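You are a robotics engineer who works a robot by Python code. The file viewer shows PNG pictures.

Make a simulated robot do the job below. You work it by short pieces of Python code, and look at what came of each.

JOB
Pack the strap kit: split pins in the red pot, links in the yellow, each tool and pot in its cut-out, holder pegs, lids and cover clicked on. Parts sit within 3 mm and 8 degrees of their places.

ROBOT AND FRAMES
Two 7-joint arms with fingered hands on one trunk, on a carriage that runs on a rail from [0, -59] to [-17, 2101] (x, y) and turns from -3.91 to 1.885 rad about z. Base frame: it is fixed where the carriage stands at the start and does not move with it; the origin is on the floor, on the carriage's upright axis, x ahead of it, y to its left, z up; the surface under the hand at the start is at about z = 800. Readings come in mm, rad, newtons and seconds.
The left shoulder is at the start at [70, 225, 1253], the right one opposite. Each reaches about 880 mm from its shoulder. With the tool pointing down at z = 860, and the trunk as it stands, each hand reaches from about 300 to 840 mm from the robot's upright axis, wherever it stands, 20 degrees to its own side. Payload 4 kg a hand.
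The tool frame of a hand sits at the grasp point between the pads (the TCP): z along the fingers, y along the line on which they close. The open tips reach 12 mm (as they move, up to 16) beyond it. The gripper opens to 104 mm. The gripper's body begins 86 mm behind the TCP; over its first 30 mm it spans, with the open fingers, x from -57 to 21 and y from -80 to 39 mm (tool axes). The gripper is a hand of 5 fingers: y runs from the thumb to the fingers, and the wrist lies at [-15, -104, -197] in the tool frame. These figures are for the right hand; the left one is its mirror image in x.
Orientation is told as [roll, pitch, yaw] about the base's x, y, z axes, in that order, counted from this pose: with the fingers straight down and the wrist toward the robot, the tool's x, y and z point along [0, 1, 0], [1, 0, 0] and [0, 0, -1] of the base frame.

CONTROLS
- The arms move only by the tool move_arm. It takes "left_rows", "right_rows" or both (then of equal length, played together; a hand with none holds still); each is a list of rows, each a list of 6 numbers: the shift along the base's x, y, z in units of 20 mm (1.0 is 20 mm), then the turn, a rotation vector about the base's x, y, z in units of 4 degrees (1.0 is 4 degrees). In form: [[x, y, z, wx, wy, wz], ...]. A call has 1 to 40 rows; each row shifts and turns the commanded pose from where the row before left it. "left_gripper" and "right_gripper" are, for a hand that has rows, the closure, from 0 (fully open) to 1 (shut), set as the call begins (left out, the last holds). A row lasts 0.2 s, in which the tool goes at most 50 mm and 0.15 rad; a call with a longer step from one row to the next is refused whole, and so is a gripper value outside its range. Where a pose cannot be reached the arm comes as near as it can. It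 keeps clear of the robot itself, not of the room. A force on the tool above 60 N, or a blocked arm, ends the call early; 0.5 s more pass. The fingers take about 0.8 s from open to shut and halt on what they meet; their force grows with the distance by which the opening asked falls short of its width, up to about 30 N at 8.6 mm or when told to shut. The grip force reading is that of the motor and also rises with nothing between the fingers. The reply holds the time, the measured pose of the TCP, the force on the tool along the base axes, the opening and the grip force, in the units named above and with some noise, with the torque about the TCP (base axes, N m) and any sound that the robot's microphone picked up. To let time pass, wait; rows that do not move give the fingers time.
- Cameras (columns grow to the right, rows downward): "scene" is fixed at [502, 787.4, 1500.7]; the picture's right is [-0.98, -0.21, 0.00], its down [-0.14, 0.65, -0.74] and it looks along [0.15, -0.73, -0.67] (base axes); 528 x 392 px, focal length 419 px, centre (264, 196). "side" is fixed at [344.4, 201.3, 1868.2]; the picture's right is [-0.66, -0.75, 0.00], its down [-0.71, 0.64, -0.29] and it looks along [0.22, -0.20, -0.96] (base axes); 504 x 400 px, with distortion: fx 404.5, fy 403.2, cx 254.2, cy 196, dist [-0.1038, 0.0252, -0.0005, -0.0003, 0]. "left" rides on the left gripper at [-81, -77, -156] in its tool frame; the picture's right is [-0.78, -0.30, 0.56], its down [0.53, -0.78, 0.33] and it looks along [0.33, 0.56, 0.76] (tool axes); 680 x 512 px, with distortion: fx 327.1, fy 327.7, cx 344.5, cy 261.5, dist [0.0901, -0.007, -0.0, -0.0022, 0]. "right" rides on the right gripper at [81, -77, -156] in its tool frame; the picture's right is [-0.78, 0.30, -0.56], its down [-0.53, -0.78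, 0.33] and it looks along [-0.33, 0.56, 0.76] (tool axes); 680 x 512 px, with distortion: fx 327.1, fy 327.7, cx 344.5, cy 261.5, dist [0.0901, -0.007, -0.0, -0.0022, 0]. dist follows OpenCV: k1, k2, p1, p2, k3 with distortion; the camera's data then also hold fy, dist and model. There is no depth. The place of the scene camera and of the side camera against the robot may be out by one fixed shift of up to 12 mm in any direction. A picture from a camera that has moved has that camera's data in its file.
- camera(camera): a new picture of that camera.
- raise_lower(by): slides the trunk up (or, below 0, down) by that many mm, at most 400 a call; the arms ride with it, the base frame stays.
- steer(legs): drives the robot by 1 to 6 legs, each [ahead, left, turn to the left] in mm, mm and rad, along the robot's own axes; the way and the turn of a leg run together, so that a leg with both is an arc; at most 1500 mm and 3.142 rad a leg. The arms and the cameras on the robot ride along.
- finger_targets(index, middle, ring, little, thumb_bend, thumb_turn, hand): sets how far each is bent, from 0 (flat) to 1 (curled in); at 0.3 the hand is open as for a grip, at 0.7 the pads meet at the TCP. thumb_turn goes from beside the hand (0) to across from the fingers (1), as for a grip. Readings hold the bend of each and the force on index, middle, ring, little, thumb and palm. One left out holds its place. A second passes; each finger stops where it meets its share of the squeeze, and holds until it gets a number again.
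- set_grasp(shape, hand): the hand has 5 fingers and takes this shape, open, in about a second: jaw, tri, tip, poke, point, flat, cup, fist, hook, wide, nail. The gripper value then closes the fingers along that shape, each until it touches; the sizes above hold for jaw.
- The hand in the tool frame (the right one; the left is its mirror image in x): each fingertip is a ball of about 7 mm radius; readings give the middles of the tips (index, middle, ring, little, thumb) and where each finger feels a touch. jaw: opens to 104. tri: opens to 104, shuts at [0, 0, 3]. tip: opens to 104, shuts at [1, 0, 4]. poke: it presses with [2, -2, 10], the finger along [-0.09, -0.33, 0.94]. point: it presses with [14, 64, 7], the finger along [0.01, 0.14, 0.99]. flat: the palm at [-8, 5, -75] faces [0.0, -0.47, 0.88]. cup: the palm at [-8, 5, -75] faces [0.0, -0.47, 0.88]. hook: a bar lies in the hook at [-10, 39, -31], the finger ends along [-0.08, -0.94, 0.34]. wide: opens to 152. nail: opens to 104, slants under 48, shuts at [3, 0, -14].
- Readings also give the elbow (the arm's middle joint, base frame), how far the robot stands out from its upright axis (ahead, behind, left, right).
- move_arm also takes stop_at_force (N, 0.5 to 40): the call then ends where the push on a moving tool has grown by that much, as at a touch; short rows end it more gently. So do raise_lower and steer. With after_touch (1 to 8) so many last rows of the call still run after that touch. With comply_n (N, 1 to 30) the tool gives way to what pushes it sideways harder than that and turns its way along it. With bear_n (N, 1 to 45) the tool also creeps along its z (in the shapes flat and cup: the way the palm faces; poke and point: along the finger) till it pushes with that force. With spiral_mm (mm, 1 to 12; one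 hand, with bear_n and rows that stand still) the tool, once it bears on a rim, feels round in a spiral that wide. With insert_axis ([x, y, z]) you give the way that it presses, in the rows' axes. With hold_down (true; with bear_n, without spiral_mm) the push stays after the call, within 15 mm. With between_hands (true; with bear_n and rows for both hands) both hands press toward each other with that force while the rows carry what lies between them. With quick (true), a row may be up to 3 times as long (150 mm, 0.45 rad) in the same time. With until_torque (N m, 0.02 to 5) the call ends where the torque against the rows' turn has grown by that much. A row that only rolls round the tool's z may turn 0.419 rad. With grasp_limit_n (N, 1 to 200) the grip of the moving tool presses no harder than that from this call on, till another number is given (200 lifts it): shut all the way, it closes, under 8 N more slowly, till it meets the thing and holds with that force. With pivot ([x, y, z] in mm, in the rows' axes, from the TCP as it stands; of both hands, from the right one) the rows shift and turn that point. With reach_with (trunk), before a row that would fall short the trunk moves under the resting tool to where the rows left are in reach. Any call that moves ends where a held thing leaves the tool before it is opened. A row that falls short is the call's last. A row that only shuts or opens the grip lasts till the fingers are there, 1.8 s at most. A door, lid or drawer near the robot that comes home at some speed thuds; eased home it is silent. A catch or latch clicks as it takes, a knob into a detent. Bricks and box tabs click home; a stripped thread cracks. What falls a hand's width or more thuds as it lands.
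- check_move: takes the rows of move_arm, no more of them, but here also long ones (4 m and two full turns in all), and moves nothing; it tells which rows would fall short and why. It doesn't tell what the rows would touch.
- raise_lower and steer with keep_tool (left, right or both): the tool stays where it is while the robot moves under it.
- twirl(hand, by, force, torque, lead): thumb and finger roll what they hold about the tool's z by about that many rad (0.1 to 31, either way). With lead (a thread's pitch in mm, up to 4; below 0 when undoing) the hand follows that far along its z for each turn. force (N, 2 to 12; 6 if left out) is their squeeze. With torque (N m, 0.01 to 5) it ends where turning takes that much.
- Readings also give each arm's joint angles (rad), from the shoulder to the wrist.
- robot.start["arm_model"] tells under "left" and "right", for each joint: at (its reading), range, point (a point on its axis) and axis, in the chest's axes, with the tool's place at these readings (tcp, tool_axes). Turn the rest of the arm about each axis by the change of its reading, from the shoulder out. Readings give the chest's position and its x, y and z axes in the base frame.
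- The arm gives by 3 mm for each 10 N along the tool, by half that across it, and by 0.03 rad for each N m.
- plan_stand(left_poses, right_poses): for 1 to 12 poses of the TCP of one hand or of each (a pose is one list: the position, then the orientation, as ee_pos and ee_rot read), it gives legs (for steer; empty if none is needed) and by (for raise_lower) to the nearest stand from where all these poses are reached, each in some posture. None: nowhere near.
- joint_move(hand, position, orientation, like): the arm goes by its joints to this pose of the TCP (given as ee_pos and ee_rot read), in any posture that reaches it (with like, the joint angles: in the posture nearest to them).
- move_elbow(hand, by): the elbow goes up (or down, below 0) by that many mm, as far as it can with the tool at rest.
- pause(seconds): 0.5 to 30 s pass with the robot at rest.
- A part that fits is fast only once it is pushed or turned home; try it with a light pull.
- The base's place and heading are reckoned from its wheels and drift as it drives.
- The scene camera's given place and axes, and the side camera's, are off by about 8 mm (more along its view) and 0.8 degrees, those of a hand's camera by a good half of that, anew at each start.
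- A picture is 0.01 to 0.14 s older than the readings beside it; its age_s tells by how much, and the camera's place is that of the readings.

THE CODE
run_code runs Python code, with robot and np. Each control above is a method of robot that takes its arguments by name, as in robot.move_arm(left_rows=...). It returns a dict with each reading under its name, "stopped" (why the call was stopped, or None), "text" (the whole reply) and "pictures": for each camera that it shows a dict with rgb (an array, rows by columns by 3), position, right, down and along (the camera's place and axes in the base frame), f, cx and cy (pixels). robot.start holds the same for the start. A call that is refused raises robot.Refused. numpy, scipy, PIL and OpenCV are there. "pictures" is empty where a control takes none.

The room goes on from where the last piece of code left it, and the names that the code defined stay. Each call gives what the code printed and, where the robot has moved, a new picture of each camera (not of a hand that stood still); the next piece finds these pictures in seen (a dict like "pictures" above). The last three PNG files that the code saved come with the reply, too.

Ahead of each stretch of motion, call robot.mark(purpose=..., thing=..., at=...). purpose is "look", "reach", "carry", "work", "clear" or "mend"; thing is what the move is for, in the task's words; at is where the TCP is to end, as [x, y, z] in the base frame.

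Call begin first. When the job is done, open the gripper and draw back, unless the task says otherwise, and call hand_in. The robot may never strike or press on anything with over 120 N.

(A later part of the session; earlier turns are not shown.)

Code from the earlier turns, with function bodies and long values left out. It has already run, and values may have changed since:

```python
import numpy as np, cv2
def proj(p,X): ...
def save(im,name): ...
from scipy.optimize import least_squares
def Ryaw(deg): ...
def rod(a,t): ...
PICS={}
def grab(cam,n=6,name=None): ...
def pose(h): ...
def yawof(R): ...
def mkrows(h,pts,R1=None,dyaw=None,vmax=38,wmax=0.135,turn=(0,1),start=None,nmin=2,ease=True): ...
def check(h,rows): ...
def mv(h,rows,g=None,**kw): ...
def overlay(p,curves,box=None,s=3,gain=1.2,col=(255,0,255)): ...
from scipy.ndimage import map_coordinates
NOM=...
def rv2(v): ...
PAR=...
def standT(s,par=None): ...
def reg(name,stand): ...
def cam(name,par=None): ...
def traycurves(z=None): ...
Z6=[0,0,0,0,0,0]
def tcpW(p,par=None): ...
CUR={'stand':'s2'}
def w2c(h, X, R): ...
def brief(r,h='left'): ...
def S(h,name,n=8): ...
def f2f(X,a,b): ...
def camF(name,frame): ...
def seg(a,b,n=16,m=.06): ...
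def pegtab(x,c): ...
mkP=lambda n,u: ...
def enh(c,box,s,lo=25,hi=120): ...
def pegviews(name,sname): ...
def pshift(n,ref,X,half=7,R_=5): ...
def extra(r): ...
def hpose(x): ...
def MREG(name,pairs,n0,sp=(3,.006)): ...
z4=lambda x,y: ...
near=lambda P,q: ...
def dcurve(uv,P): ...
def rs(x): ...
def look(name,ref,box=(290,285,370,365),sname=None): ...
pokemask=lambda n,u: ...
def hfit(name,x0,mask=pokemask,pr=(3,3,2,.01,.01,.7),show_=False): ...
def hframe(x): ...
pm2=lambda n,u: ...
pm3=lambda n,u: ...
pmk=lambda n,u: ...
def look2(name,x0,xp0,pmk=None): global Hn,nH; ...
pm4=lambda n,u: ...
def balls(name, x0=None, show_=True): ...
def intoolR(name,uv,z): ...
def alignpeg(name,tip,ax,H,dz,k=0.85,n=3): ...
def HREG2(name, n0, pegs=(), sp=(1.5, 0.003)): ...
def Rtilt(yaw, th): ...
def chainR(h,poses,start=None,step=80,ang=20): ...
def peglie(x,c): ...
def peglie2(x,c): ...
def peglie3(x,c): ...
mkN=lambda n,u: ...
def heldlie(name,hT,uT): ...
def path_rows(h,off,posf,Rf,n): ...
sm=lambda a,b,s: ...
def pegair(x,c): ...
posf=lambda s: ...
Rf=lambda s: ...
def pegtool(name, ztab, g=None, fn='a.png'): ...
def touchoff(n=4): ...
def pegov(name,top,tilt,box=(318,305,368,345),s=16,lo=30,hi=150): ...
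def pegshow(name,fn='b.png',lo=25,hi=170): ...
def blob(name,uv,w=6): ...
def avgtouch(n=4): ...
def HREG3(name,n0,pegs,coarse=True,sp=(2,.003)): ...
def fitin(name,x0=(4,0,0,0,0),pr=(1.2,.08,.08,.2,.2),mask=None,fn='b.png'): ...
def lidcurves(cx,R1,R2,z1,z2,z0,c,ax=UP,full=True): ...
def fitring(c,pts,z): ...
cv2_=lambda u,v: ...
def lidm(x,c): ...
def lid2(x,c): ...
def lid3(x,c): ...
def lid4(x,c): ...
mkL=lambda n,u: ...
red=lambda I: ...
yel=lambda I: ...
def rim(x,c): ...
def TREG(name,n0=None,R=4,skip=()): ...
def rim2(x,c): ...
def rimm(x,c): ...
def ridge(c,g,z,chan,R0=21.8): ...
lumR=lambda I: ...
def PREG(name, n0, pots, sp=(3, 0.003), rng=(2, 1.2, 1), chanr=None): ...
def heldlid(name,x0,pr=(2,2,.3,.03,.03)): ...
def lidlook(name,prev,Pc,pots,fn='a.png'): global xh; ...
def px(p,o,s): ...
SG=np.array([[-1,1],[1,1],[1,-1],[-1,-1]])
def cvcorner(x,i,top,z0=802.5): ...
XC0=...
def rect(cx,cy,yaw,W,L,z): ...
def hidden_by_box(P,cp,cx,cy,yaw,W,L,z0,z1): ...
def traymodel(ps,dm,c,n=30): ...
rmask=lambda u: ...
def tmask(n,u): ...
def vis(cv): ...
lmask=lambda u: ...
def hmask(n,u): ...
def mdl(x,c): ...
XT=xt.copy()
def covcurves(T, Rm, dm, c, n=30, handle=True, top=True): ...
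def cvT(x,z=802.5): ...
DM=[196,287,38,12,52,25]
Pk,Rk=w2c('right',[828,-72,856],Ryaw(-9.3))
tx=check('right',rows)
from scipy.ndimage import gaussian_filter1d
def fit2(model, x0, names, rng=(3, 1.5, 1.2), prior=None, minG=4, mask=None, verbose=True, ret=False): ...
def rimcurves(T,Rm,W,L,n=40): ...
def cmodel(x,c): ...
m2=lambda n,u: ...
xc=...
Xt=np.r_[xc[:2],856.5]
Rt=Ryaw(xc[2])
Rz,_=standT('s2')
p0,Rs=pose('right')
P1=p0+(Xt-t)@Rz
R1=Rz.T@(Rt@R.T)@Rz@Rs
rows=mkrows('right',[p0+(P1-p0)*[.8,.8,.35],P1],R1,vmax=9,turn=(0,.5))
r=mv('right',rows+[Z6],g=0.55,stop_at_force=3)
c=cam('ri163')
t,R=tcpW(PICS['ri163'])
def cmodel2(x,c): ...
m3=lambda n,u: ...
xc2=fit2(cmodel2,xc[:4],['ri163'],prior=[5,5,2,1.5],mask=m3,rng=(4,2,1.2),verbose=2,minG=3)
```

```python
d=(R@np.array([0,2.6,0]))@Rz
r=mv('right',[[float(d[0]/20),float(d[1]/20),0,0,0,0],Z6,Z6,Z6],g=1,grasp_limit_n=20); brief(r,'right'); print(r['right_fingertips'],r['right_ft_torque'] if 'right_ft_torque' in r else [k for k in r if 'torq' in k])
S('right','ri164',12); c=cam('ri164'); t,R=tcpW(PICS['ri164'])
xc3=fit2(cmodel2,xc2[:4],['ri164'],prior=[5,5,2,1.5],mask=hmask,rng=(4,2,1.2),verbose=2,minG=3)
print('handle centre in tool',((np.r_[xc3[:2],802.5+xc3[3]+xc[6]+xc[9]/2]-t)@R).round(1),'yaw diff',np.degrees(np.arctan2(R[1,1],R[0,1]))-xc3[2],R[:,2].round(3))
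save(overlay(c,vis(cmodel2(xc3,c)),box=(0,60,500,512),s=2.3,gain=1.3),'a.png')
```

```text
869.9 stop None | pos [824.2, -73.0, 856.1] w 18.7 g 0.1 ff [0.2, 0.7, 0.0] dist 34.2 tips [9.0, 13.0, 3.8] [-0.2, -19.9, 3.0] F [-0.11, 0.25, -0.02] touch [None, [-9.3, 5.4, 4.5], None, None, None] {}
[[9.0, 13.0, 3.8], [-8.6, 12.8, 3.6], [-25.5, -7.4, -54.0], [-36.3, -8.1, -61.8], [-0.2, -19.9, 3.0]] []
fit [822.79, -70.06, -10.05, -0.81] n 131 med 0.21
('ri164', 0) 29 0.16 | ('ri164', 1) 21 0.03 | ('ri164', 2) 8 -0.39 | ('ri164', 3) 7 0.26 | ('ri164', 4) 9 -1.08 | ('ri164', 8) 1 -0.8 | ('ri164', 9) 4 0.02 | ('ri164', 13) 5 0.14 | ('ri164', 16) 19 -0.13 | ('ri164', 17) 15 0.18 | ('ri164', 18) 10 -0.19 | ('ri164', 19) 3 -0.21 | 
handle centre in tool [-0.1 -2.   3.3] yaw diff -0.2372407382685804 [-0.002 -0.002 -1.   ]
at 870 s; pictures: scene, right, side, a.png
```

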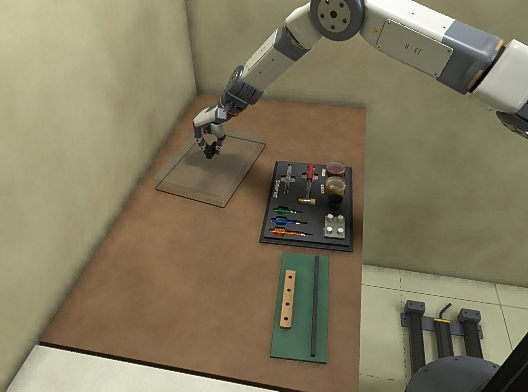

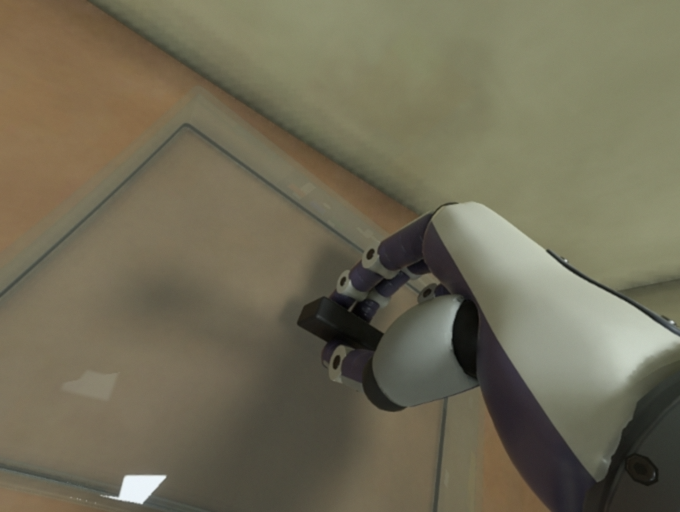

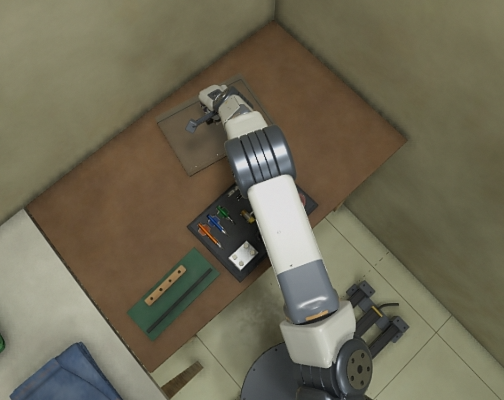

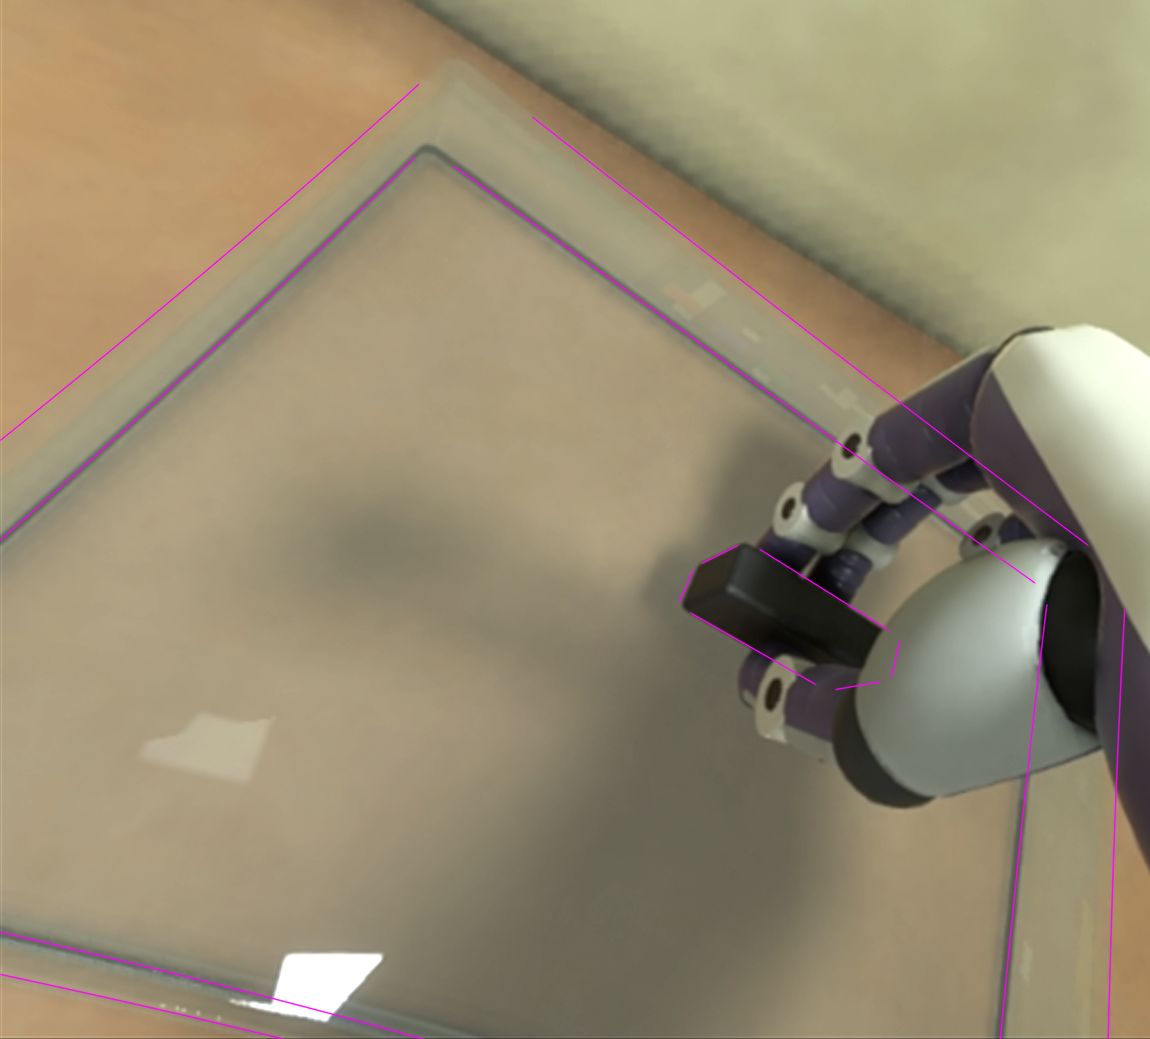

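```python
r=mv('right',[Z6,Z6,Z6],g=1,grasp_limit_n=20); brief(r,'right'); print(r['right_fingertips']); print(r['text'][-900:])
S('right','ri164',12); PICS['ri164'].pop('_J',None); c=cam('ri164'); t,R=tcpW(PICS['ri164'])
xc3=fit2(cmodel2,xc3[:4],['ri164'],prior=[5,5,2,1.5],mask=hmask,rng=(4,2,1.2),verbose=2,minG=3)
print('handle centre in tool',((np.r_[xc3[:2],802.5+xc3[3]+xc[6]+xc[9]/2]-t)@R).round(1),'yaw diff',np.degrees(np.arctan2(R[1,1],R[0,1]))-xc3[2],R[:,2].round(3))
save(overlay(c,vis(cmodel2(xc3,c)),box=(0,60,500,512),s=2.3,gain=1.3),'a.png')
```

```text
871.4 stop None | pos [824.3, -73.1, 855.8] w 7.7 g 19.8 ff [10.1, 8.1, 17.9] dist 25.3 tips [8.8, 9.3, 3.8] [0.0, -14.4, 2.8] F [0.21, 0.12, 0.31] touch [[9.8, 4.9, 4.8], [-7.6, 5.2, 2.8], None, None, [0.2, -9.1, 2.4]] {}
[[8.8, 9.3, 3.8], [-8.2, 9.3, 3.0], [-24.7, -8.2, -63.5], [-35.3, -6.7, -68.6], [0.0, -14.4, 2.8]]
001, -0.181]
right_ft_force: [1.4, -0.4, 0.4]
right_mean force: [0.21, 0.12, 0.31]
right_moment: [0.04, -0.05, -0.03]
right_gripper_width: 7.7
right_grasp_force: 19.8
right_shape: tri
right_bend: [0.68, 0.69, 1.0, 1.0, 0.65, 1.0]
right_finger forces: [10.1, 8.1, 0.0, 0.0, 17.9, 0.0]
right_fingertips: [[8.8, 9.3, 3.8], [-8.2, 9.3, 3.0], [-24.7, -8.2, -63.5], [-35.3, -6.7, -68.6], [0.0, -14.4, 2.8]]
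right_touch: [[9.8, 4.9, 4.8], [-7.6, 5.2, 2.8], -, -, [0.2, -9.1, 2.4]]
right_joint angles: [-0.906, 2.096, -0.688, 1.145, 1.098, 0.211, 1.93]
right_elbow: [513.7, 38.4, 1273.7]
right joints allow a turn about the tool's z of: [0.349, -0.698]
trunk travel left (down, up): [-684.0, 256.0]
robot x, y, heading: [-3.3, 269.3, 0.778]
stands out: [1520.0, 473.0, 1559.0, 878.0]
chest position: [-1.3, 268.4, 1189.0]
chest axes: [[0.7116, 0.7026, -0.0001], [-0.7026, 0.7116, 0.0001], [0.0001, 0.0, 1.0]]
fit [823.0, -70.08, -9.99, -0.8] n 131 med 0.23
('ri164', 0) 29 0.2 | ('ri164', 1) 21 0.09 | ('ri164', 2) 8 -0.4 | ('ri164', 3) 7 0.19 | ('ri164', 4) 9 -1.09 | ('ri164', 8) 1 -0.72 | ('ri164', 9) 4 -0.01 | ('ri164', 13) 5 0.21 | ('ri164', 16) 21 -0.1 | ('ri164', 17) 15 0.21 | ('ri164', 18) 8 -0.18 | ('ri164', 19) 3 -0.14 | 
handle centre in tool [-0.  -1.7  2.9] yaw diff -0.32154018285888597 [-0.001 -0.003 -1.   ]
at 871 s; pictures: scene, right, side, a.png
```

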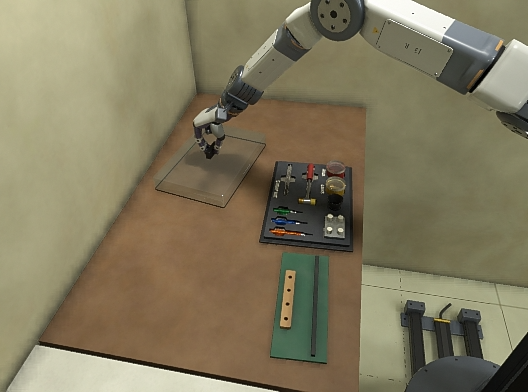

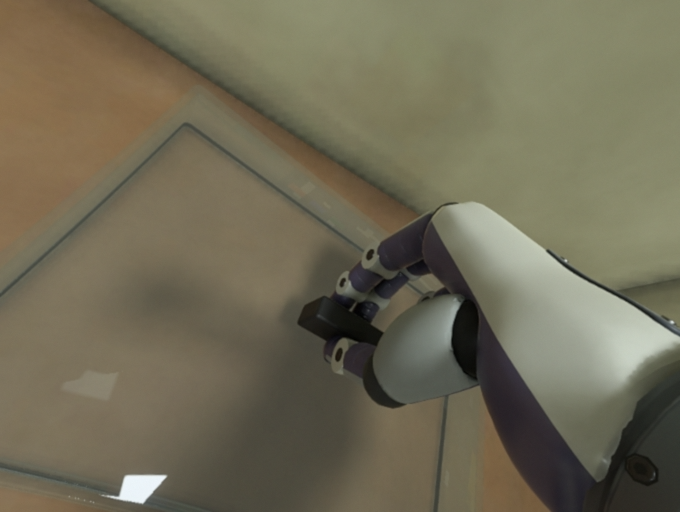

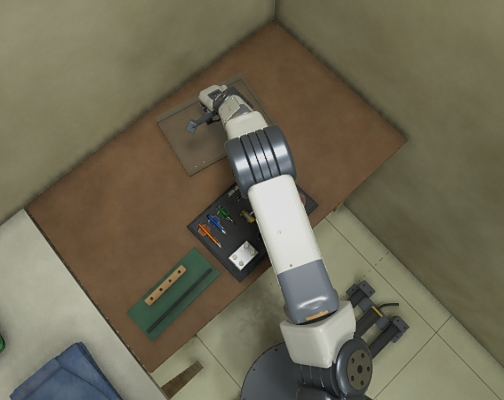

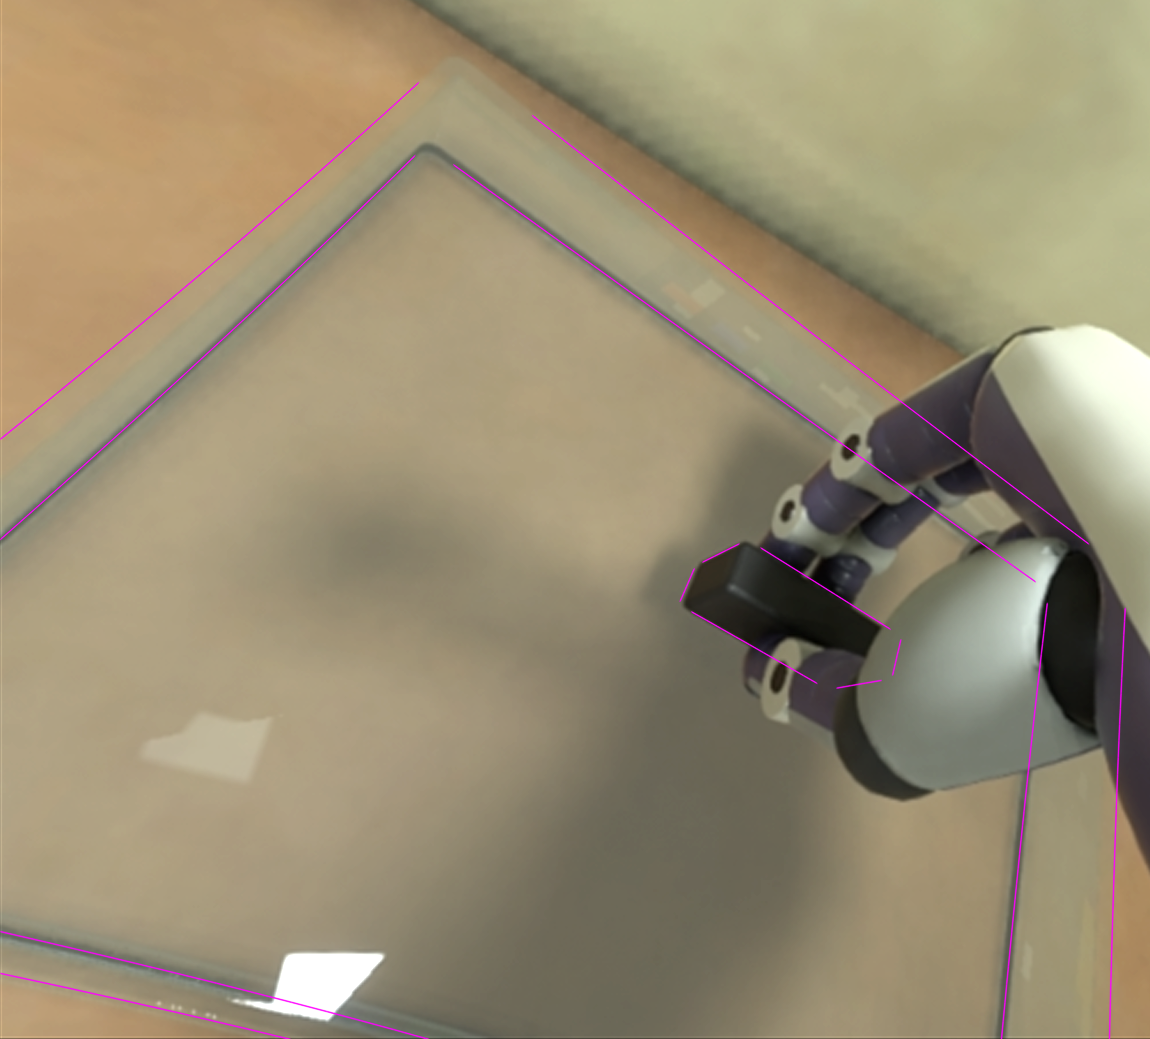

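```python
CUR['stand']='s2'
XCI=np.r_[(np.r_[xc3[:2],802.5+xc3[3]]-t)@R]; RCI=R.T@cvT(xc3)[1]; print(XCI.round(1))
Pp,Rp=w2c('right',f2f([554,22.4,863],'T2','s2'),Ryaw(3.3)); p0,Rs=pose('right')
robot.mark(purpose='carry',thing='cover',at=[float(v) for v in Pp])
rows=mkrows('right',[p0+[0,0,30],p0+[-22,8,68]],None,vmax=20); print(len(rows))
r=mv('right',rows+[Z6,Z6]); brief(r,'right'); print(extra(r),r['right_moment'])
S('right','ri165',12); c=cam('ri165'); t,R=tcpW(PICS['ri165'])
CD=xc[4:].copy()
def heldpose(x,t,R):
    # x: offset of the handle grip point in the tool, rotation about it (tool axes)
    Q=rv2(np.radians(x[3:6])); g=np.array([0,-1.7,3.]); return t+R@(g+x[:3]+Q@(XCI-g)),R@Q@RCI
def heldmodel(x,c):
    T,Rm=heldpose(x,*tcpW(PICS[c['name']])); W,L,H,hw,hl,hh,tw=CD
    return rimcurves(T,Rm,W,L)+[m for k,m in enumerate(covcurves(T,Rm,[W+tw,L+tw,H,hw,hl,hh],c,handle=False)) if k%3==1]
xq=fit2(heldmodel,np.zeros(6),['ri165'],prior=[1,1,1,3,3,2],mask=hmask,rng=(5,3,1.5,1.2),verbose=2,minG=3)
T,Rm=heldpose(xq,t,R); print(T.round(1),Rm[:,2].round(4))
save(overlay(c,vis(heldmodel(xq,c)),box=(0,60,500,512),s=2.3,gain=1.3),'a.png')
```

```text
[ 0.1 -1.6 54.5]
6
873.1 stop None | pos [802.0, -65.6, 923.9] w 7.6 g 19.7 ff [9.5, 8.3, 17.7] dist 25.3 tips [8.8, 9.3, 3.8] [0.0, -14.4, 2.8] F [0.37, -0.15, -2.19] touch [[9.5, 4.0, 4.2], [-9.1, 5.1, 2.7], None, None, [-1.1, -8.8, 2.9]] {}
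[] [0.03, -0.02, -0.02]
fit [-0.77, -0.07, -0.09, 0.82, 0.59, -1.65] n 100 med 0.08
('ri165', 0) 28 0.04 | ('ri165', 1) 21 0.05 | ('ri165', 2) 7 0.06 | ('ri165', 3) 5 0.02 | ('ri165', 4) 18 -0.08 | ('ri165', 5) 12 -0.08 | ('ri165', 6) 9 -0.04 | 
[800.1 -63.4 870.7] [ 0.0139 -0.0126  0.9998]
at 873 s; pictures: scene, right, side, a.png
```

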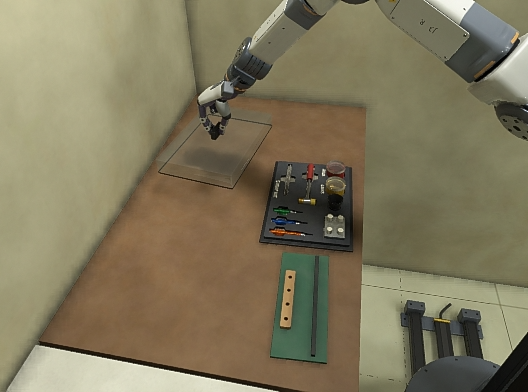

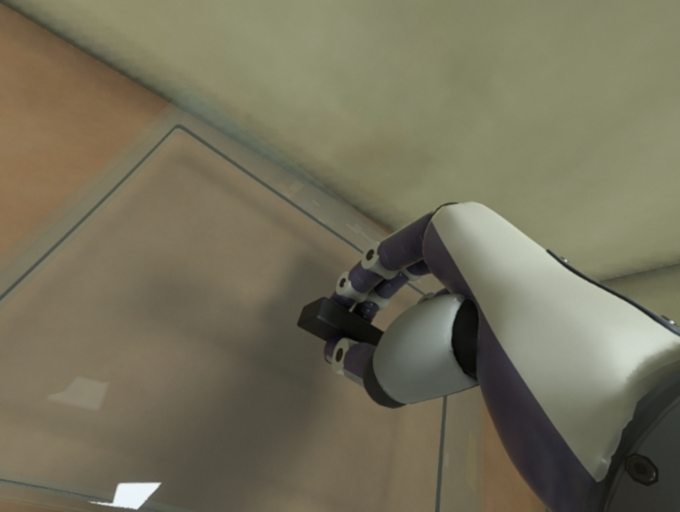

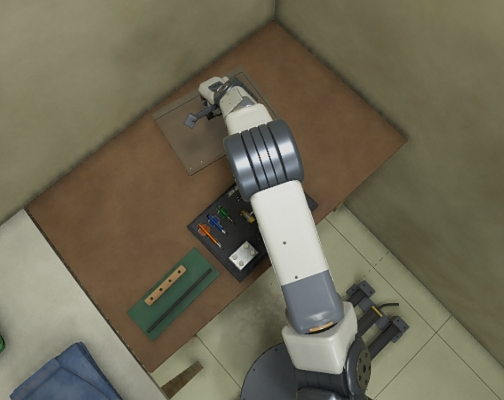

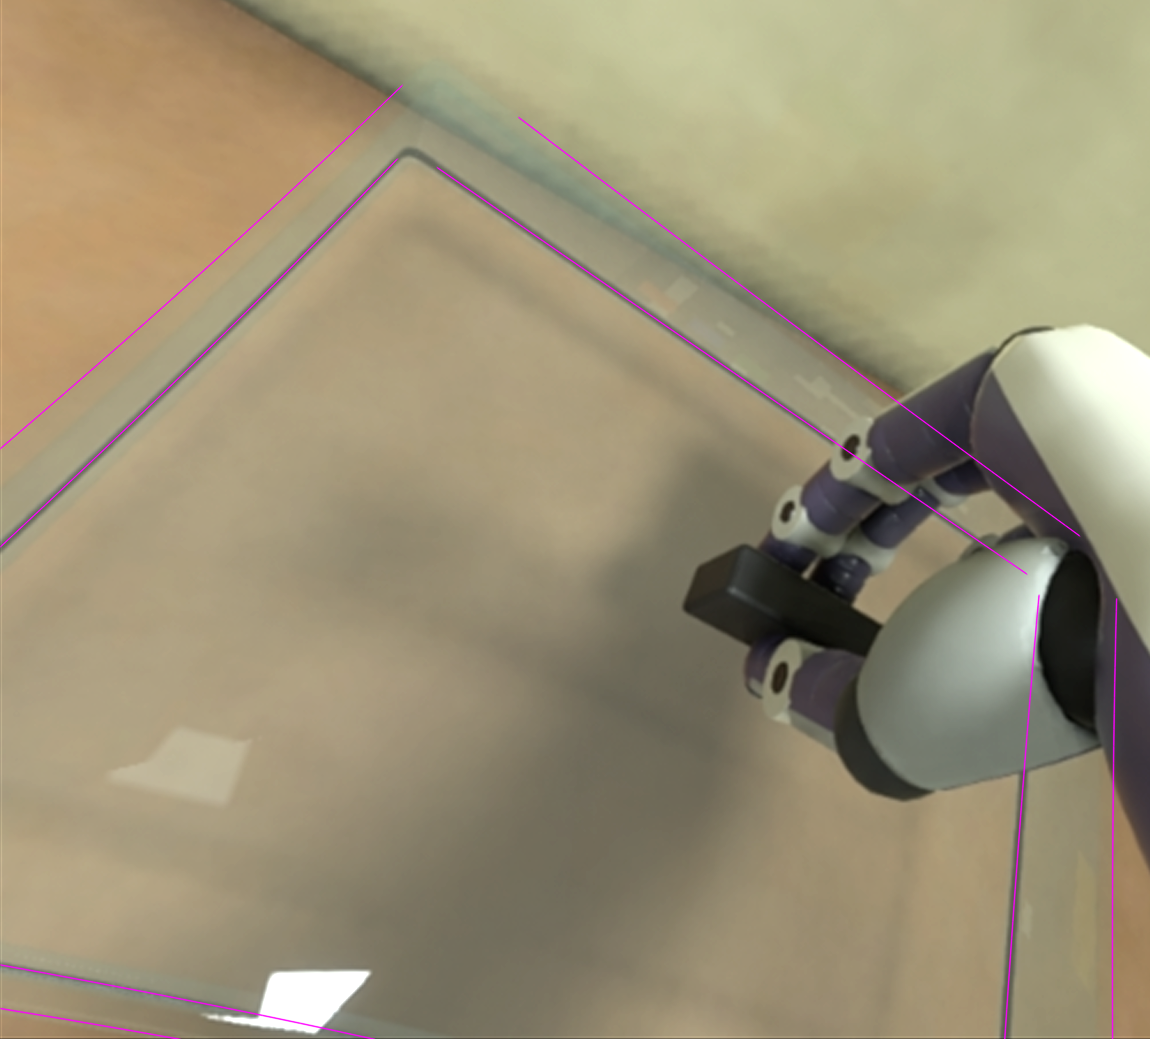

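```python
Tt=f2f([XT[5],XT[6]+3,854],'T2','s2'); Rz2,_=standT('T2'); Rzs,_=standT('s2'); Rmt=Rzs@Rz2.T@rod(np.array([0,0,1.]),np.radians(XT[7]))
dR=Rmt@Rm.T; Rtw=dR@R; ttw=Tt+dR@(t-T)
P1,R1=w2c('right',ttw,Rtw); p0,Rs=pose('right'); print(P1.round(1),yawof(R1),R1[:,2].round(3))
rows=mkrows('right',[p0+[-45,15,8],(p0+P1)/2+[0,0,14],P1+[25,-8,12],P1],R1,vmax=26,turn=(0.05,.8))
tx=check('right',rows); print(len(rows),tx)
if 'every row' in tx:
    r=mv('right',rows+[Z6,Z6]); brief(r,'right'); print(extra(r),r['right_joint angles'])
    CUR['stand']='T2'; S('right','ri166',12); PAR['n_ri166']=PAR['n_ri156'].copy(); c=cam('ri166'); t,R=tcpW(PICS['ri166'])
    xq=fit2(heldmodel,xq,['ri166'],prior=[1,1,1,3,3,2],mask=hmask,rng=(4,2,1.2),verbose=2,minG=3)
    T,Rm=heldpose(xq,t,R); print(T.round(1),Rm[:,2].round(4),np.degrees(np.arctan2(Rm[1,0],Rm[0,0])))
    save(overlay(c,vis(heldmodel(xq,c)[:4])+vis(traymodel(XT[5:8],XT[:5],c)),box=(0,60,500,512),s=2.5,gain=1.4),'a.png')
```

```text
[550.8  26.8 907.5] 1.1879213741562902 [ 0.014 -0.02  -1.   ]
12 every row is in reach
right fingertips at the last pose, as now bent (base frame): [[560.0, 36.0, 904.0], [562.0, 19.0, 905.0], [546.0, 3.0, 973.0], [545.0, -9.0, 978.0], [537.0, 27.0, 904.0]]
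876.0 stop None | pos [551.0, 27.0, 909.1] w 7.9 g 20.3 ff [10.2, 8.8, 19.2] dist 25.2 tips [8.8, 9.3, 3.8] [0.0, -14.2, 1.5] F [-0.39, -0.1, -2.48] touch [[8.1, 5.0, 3.5], [-8.6, 5.1, 2.9], None, None, [0.2, -8.3, 2.5]] {}
[] [0.763, 2.306, -1.604, 2.354, 0.391, -0.546, 1.747]
fit [-1.0, 0.78, -0.01, 2.61, 0.81, -1.68] n 106 med 0.09
('ri166', 0) 28 0.03 | ('ri166', 1) 21 0.03 | ('ri166', 2) 7 0.04 | ('ri166', 3) 6 -0.09 | ('ri166', 4) 18 -0.05 | ('ri166', 5) 15 -0.12 | ('ri166', 6) 10 0.13 | ('ri166', 7) 1 0.16 | 
[554.3  22.8 860.9] [ 0.0286 -0.0084  0.9996] 1.8062435167705269
at 876 s; pictures: scene, right, side, a.png
```

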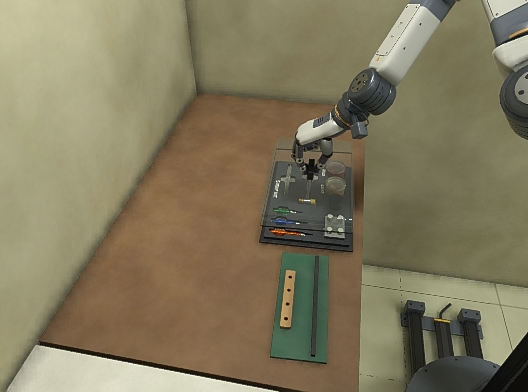

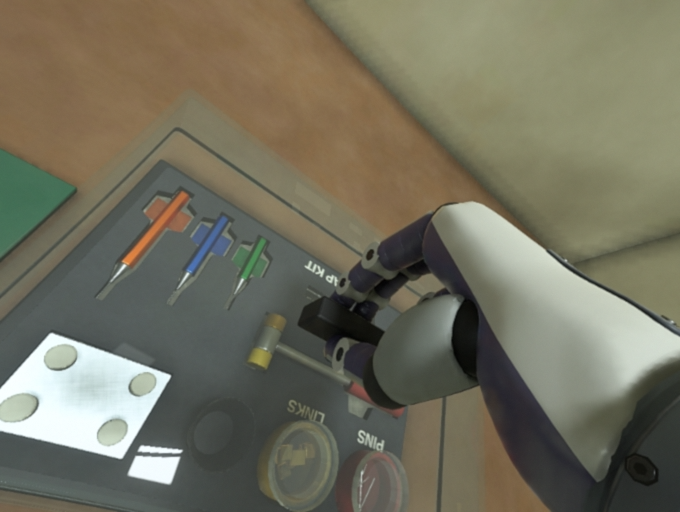

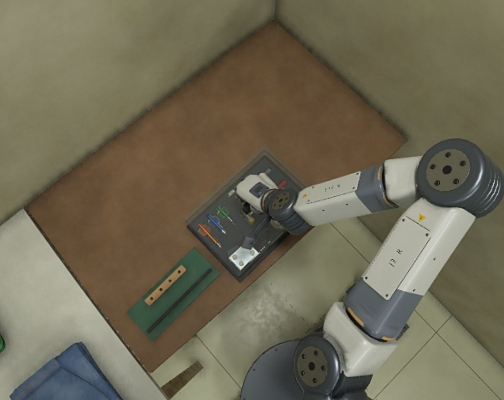

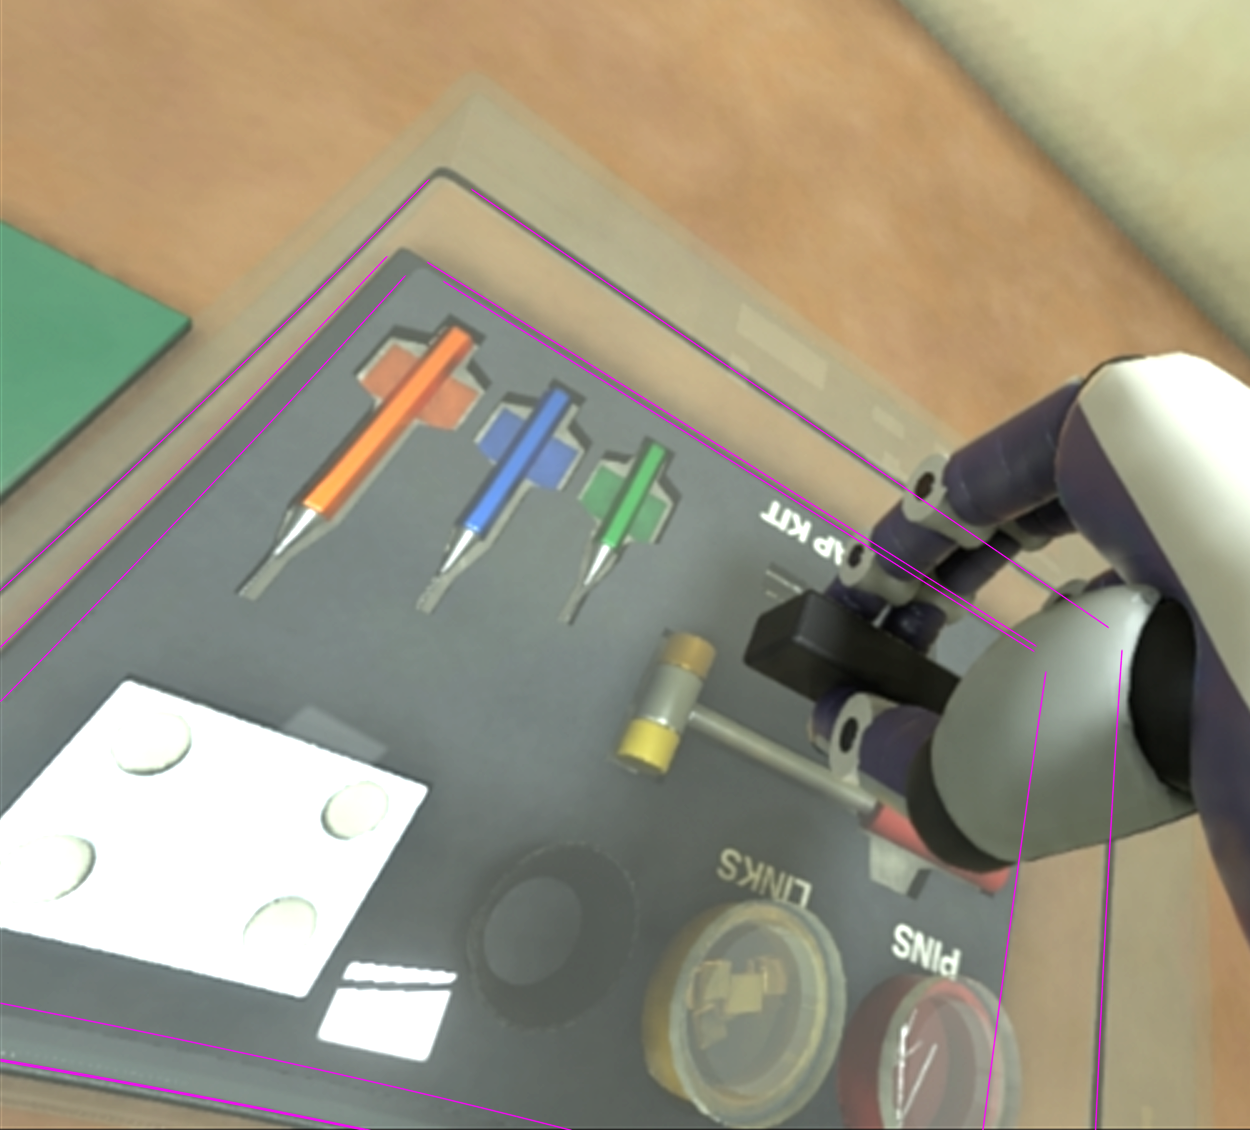

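```python
grab('scene',24,'sc48'); reg('sc48','s2'); grab('side',24,'si28'); reg('si28','s2')
def moved(c,d):
    # camera with a rigid correction d about the tray centre
    q=dict(c); Q=rv2(np.radians(d[3:6])); o=np.array([XT[5],XT[6],815]); q['position']=o+Q@(c['position']-o)+d[:3]
    for k in ('right','down','along'): q[k]=Q@c[k]
    return q
def mvP(P,d):
    o=np.array([XT[5],XT[6],815]); return o+(P-o)@rv2(np.radians(d[3:6])).T+d[:3]
def cF(n): 
    c=camF(n,'T2') if PICS[n]['cam'] not in NOM else cam(n); c['name']=n; return c
# fixed cameras: register on the tray in the pictures without the cover
TC=[(cv,0,np.full(len(cv),True)) for cv in traycurves()]
def tm(x,c): return [(mvP(P,x),k,ok) for P,k,ok in traymodel(XT[5:8],XT[:5],c,n=40)]
def tmask2(n,u):
    if n=='si26': return not(u[0]>268 and u[1]>186 and u[1]<262)
    return True
DF={}
for n in ('sc47','si26'):
    c_=cF(n); DF[PICS[n]['cam']]=fit2(tm,np.zeros(6),[c_],prior=[4,4,.5,.1,.1,1],mask=tmask2,rng=(2,1.2,1),verbose=2)
ims=[]
for n,bx,s_ in (('sc48',(250,130,370,260),8),('si28',(180,145,320,290),7)):
    c_=cF(n); d=DF[PICS[n]['cam']]
    cv=[(mvP(P,d),k,ok) for P,k,ok in rimcurves(T,Rm,CD[0],CD[1])]
    save(overlay(c_,vis(tm(d,c_))+vis(cv),box=bx,s=s_,gain=1.5),'a.png' if n[1]=='c' else 'b.png')
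save(overlay(cF('sc48'),[],box=(250,130,370,260),s=8,gain=1.5),'c.png')
```

```text
fit [0.52, -2.17, -0.33, 0.19, -0.09, -0.06] n 312 med 0.16
('sc47', 0) 40 0.45 | ('sc47', 1) 40 -0.05 | ('sc47', 3) 40 -0.4 | ('sc47', 4) 33 0.01 | ('sc47', 6) 40 -0.01 | ('sc47', 8) 39 -0.03 | ('sc47', 12) 40 0.09 | ('sc47', 14) 40 -0.14 | 
fit [-0.22, -0.38, 1.94, 0.04, -0.01, -0.15] n 159 med 0.17
('si26', 0) 33 -0.32 | ('si26', 3) 40 0.15 | ('si26', 4) 37 0.12 | ('si26', 8) 25 -0.04 | ('si26', 12) 10 0.44 | ('si26', 15) 14 0.07 |
at 876 s; pictures: a.png, b.png, c.png
```

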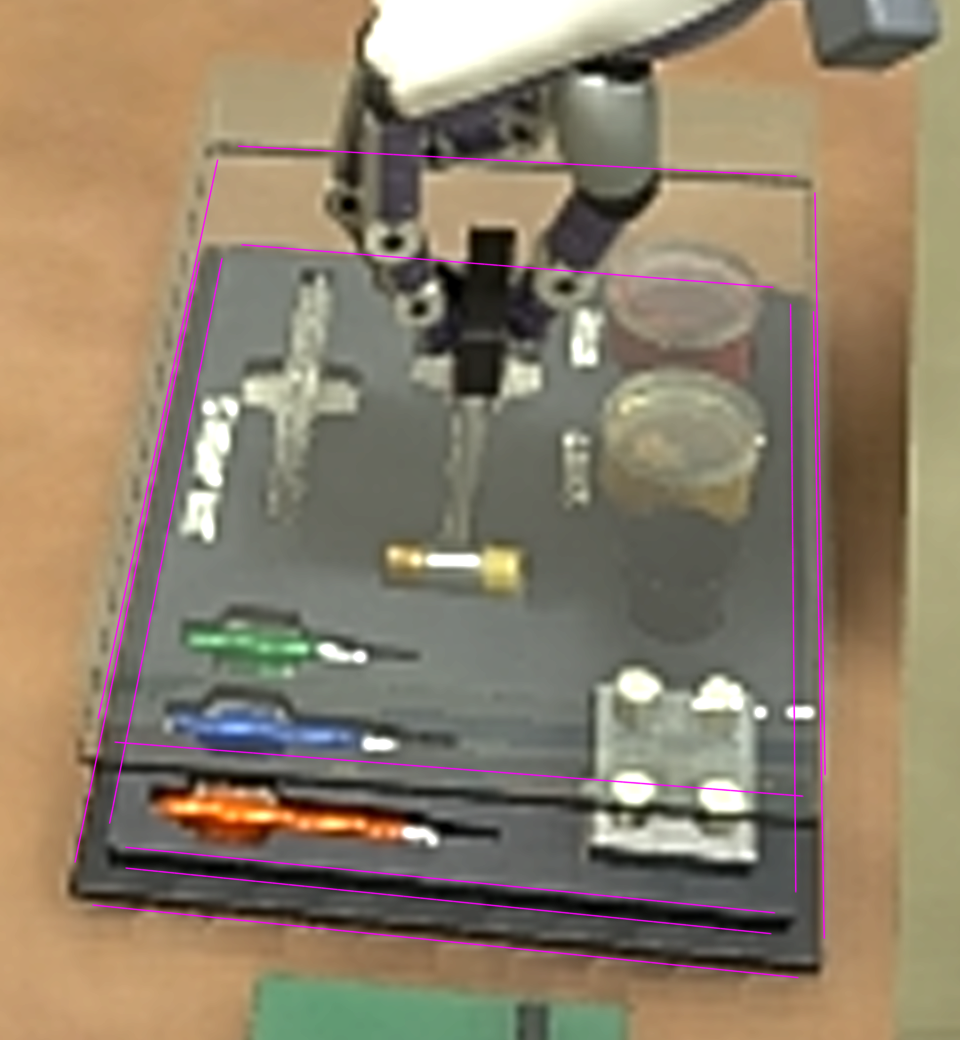

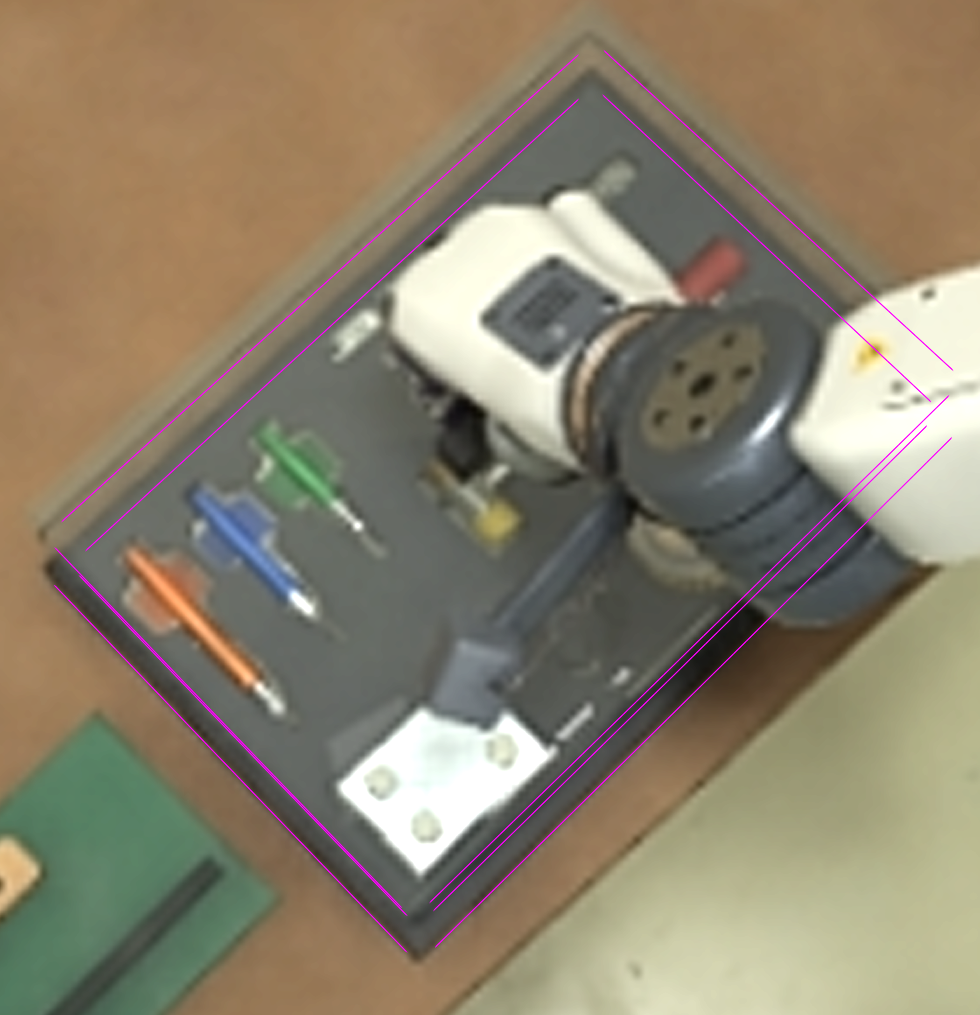

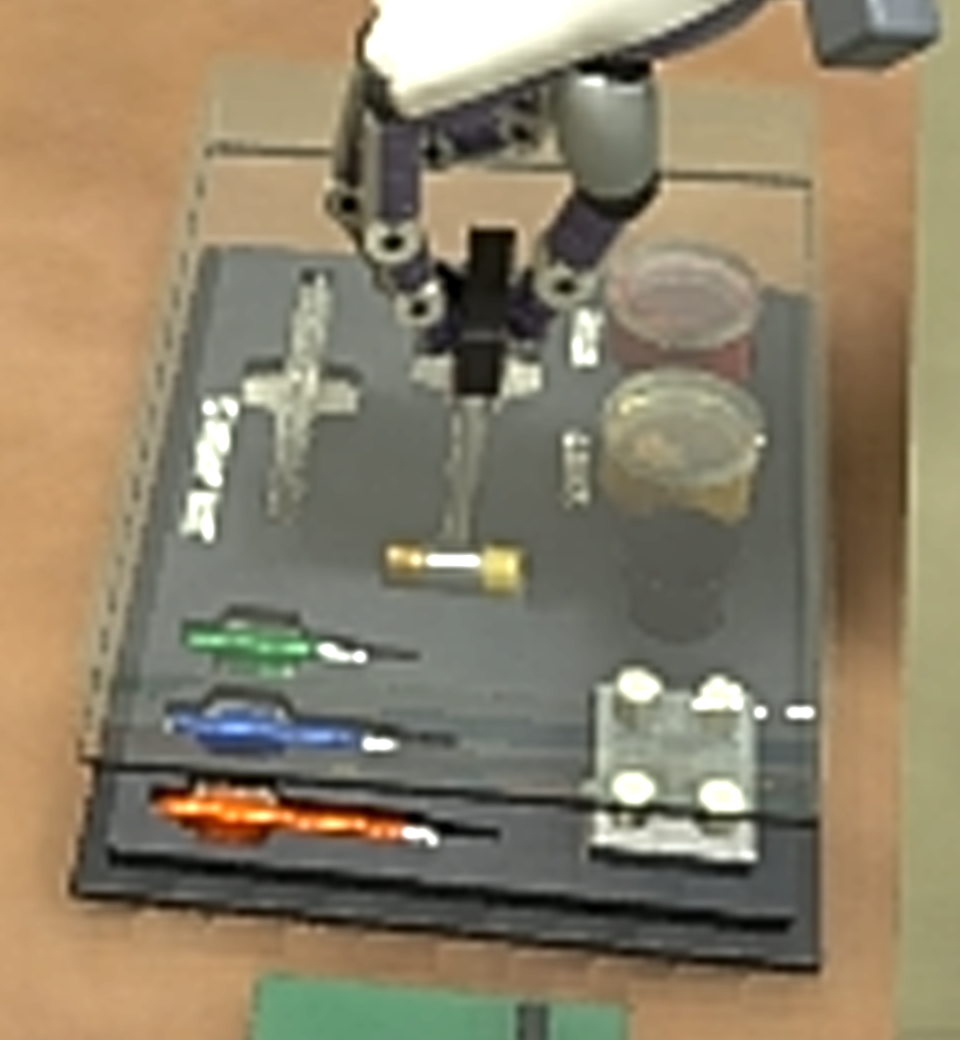

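```python
CAMS={n:cF(n) for n in ('sc46','si26','sc47','sc48','si28','ri166','ri162','ri163')}
for n in ('ri162','ri163'): CAMS[n]=camF(n,'T2'); CAMS[n]['name']=n
Tq=f2f(np.r_[XC0[:2],802.5],'s2','T2'); yq=XC0[2]-1.5
Th=f2f(np.r_[xc[:2],802.5],'s2','T2')
def P6(p): return np.array(p[:3]),rv2(np.radians([p[3],p[4],0]))@rod(np.array([0,0,1.]),np.radians(p[5]))
def coverM(p,dm,c,tops=True):
    T_,Rm_=P6(p); W,L,H,tw=dm
    out=rimcurves(T_,Rm_,W,L)
    if tops: out+=[m for k,m in enumerate(covcurves(T_,Rm_,[W+tw,L+tw,H,12,49,25],c,handle=False)) if k%3==1]
    return out
def app(cv,d): return [(mvP(P,d),k,ok) for P,k,ok in cv]
# x: 0:4 cover dims, 4:9 tray dims, 9:15 cover pose now, 15:18 cover on table, 18:24 scene, 24:30 side, 30:36 ri166, 36:42 ri162, 42:48 ri163
def jm(x,c):
    n=c['name']; tab=[x[15],x[16],802.5,0,0,x[17]]; tr=lambda: traymodel(XT[5:8],x[4:9],c,n=30)
    if n=='sc46': return app(coverM(tab,x[:4],c),x[18:24])
    if n=='sc47': return app(tr(),x[18:24])
    if n=='si26': return app(coverM(tab,x[:4],c)+[m for k,m in enumerate(tr()) if k not in (4,8)],x[24:30])
    if n=='sc48': return app(coverM(x[9:15],x[:4],c),x[18:24])
    if n=='si28': return app(coverM(x[9:15],x[:4],c),x[24:30])
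    if n=='ri166': return app(coverM(x[9:15],x[:4],c)+tr()+TC,x[30:36])
    if n=='ri162': return app(coverM(tab,x[:4],c),x[36:42])
    if n=='ri163': return app(coverM(tab,x[:4],c),x[42:48])
def jmask(n,u):
    if n=='si26': return not(u[0]>268 and u[1]>186 and u[1]<262)
    if n=='si28': return not(u[0]>280 and u[1]>182 and u[1]<238)
    if n=='sc48': return not(290<u[0]<336 and u[1]<165)
    if n[0]=='r': return rmask(u)
    return True
x0=np.r_[195,284,38,1, XT[:5], 556,23,856,.5,1.6,1.8, Tq[:2],yq, DF['scene'],0,0,0,0,0,0, np.zeros(6), Th[0]-Tq[0],Th[1]-Tq[1],0,0,0,0, Th[0]-Tq[0],Th[1]-Tq[1],0,0,0,0]
dy=(xc[2]-XC0[2]); 
for o in (36,42):
    x0[o+5]=dy; x0[o:o+3]=0; x0[o:o+3]=Th-mvP(Tq[None],x0[o:o+6])[0]
pr=np.r_[4,4,2,1.5, 2,2,2,2,1, 6,6,6,2,2,2, 5,5,1, 4,4,2,.3,.3,.5, 4,4,2,.3,.3,.5, 4,4,6,.7,.7,1.5, 6,6,3,.5,.5,1.5, 6,6,3,.5,.5,1.5]
def jm0(x,c):  # hand picture starts from its own cover estimate
    return jm(x,c)
x0[30:33]=[-1,0,3]
xj=fit2(jm,x0,list(CAMS.values()),prior=pr,mask=jmask,rng=(4,3,2,1.2,1),minG=3,verbose=2)
save(overlay(CAMS['ri166'],vis(jm(xj,CAMS['ri166'])),box=(0,60,500,512),s=2.5,gain=1.4),'a.png')
save(overlay(CAMS['sc48'],vis(jm(xj,CAMS['sc48']))+vis(jm(xj,CAMS['sc47'])),box=(250,130,370,260),s=8,gain=1.5),'b.png')
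save(overlay(CAMS['si28'],vis(jm(xj,CAMS['si28']))+vis(jm(xj,CAMS['si26'])),box=(180,145,320,290),s=7,gain=1.5),'c.png')
```

```text
fit [194.57, 285.65, 39.27, -1.0, 190.53, 279.7, 207.69, 293.72, 817.72, 555.31, 23.09, 857.93, 0.01, 0.69, 1.72, 830.5, -82.23, -11.21, 0.35, -8.72, -7.35, -0.61, -0.71, 0.28, 1.3, 1.49, -17.23, -1.68, -2.48, -0.53, -1.43, -1.08, 1.23, 0.48, -0.05, -0.16, -4.63, 2.15, -7.63, 0.09, -1.19, -0.51, -3.63, 2.16, -5.26, 0.29, -0.75, -0.51] n 1780 med 0.19
('sc46', 0) 40 0.1 | ('sc46', 1) 40 0.17 | ('sc46', 2) 40 0.11 | ('sc46', 3) 40 0.43 | ('sc46', 5) 28 0.3 | ('sc46', 6) 30 -0.08 | ('si26', 0) 40 0.04 | ('si26', 1) 40 -0.26 | ('si26', 2) 38 0.44 | ('si26', 3) 40 -0.14 | ('si26', 5) 30 0.23 | ('si26', 6) 20 -0.13 | ('si26', 8) 25 -1.02 | ('si26', 11) 30 0.04 | ('si26', 13) 30 0.29 | ('si26', 16) 13 0.16 | ('si26', 18) 9 0.3 | ('si26', 21) 11 0.28 | ('sc47', 0) 30 0.03 | ('sc47', 1) 30 -0.06 | ('sc47', 3) 30 -0.15 | ('sc47', 4) 25 0.18 | ('sc47', 6) 30 -0.12 | ('sc47', 8) 30 -0.0 | ('sc47', 12) 30 0.16 | ('sc47', 14) 30 -0.33 | ('sc48', 0) 40 0.1 | ('sc48', 1) 30 -1.5 | ('sc48', 2) 14 0.3 | ('sc48', 3) 10 -0.23 | ('sc48', 5) 17 -0.45 | ('sc48', 6) 8 0.16 | ('sc48', 7) 27 -0.2 | ('si28', 0) 40 -0.02 | ('si28', 2) 5 -1.26 | ('si28', 3) 21 -0.34 | ('si28', 5) 30 -0.26 | ('si28', 6) 21 -0.27 | ('ri166', 0) 28 0.0 | ('ri166', 1) 21 0.13 | ('ri166', 2) 7 0.23 | ('ri166', 3) 6 -0.05 | ('ri166', 4) 16 -0.06 | ('ri166', 5) 15 -0.0 | ('ri166', 6) 10 -0.11 | ('ri166', 7) 1 0.24 | ('ri166', 8) 22 0.04 | ('ri166', 10) 21 0.02 | ('ri166', 12) 17 -0.26 | ('ri166', 14) 17 -0.01 | ('ri166', 16) 5 0.33 | ('ri166', 18) 4 -0.52 | ('ri166', 20) 7 -0.04 | ('ri166', 24) 53 0.13 | ('ri166', 25) 45 -0.21 | ('ri166', 26) 37 0.09 | ('ri166', 27) 37 0.07 | ('ri166', 28) 10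 0.11 | ('ri166', 29) 37 -0.6 | ('ri166', 30) 23 0.58 | ('ri166', 31) 50 0.19 | ('ri166', 32) 23 -0.13 | ('ri162', 0) 29 -0.02 | ('ri162', 1) 22 -0.06 | ('ri162', 2) 8 -0.06 | ('ri162', 3) 6 -0.17 | ('ri162', 4) 20 -0.01 | ('ri162', 5) 15 0.08 | ('ri162', 6) 7 0.0 | ('ri162', 7) 6 0.16 | ('ri163', 0) 30 -0.0 | ('ri163', 1) 20 -0.0 | ('ri163', 2) 7 0.02 | ('ri163', 3) 7 0.0 | ('ri163', 4) 22 0.0 | ('ri163', 5) 14 0.01 | ('ri163', 6) 6 -0.15 | ('ri163', 7) 7 0.15 |
at 876 s; pictures: a.png, b.png, c.png
```

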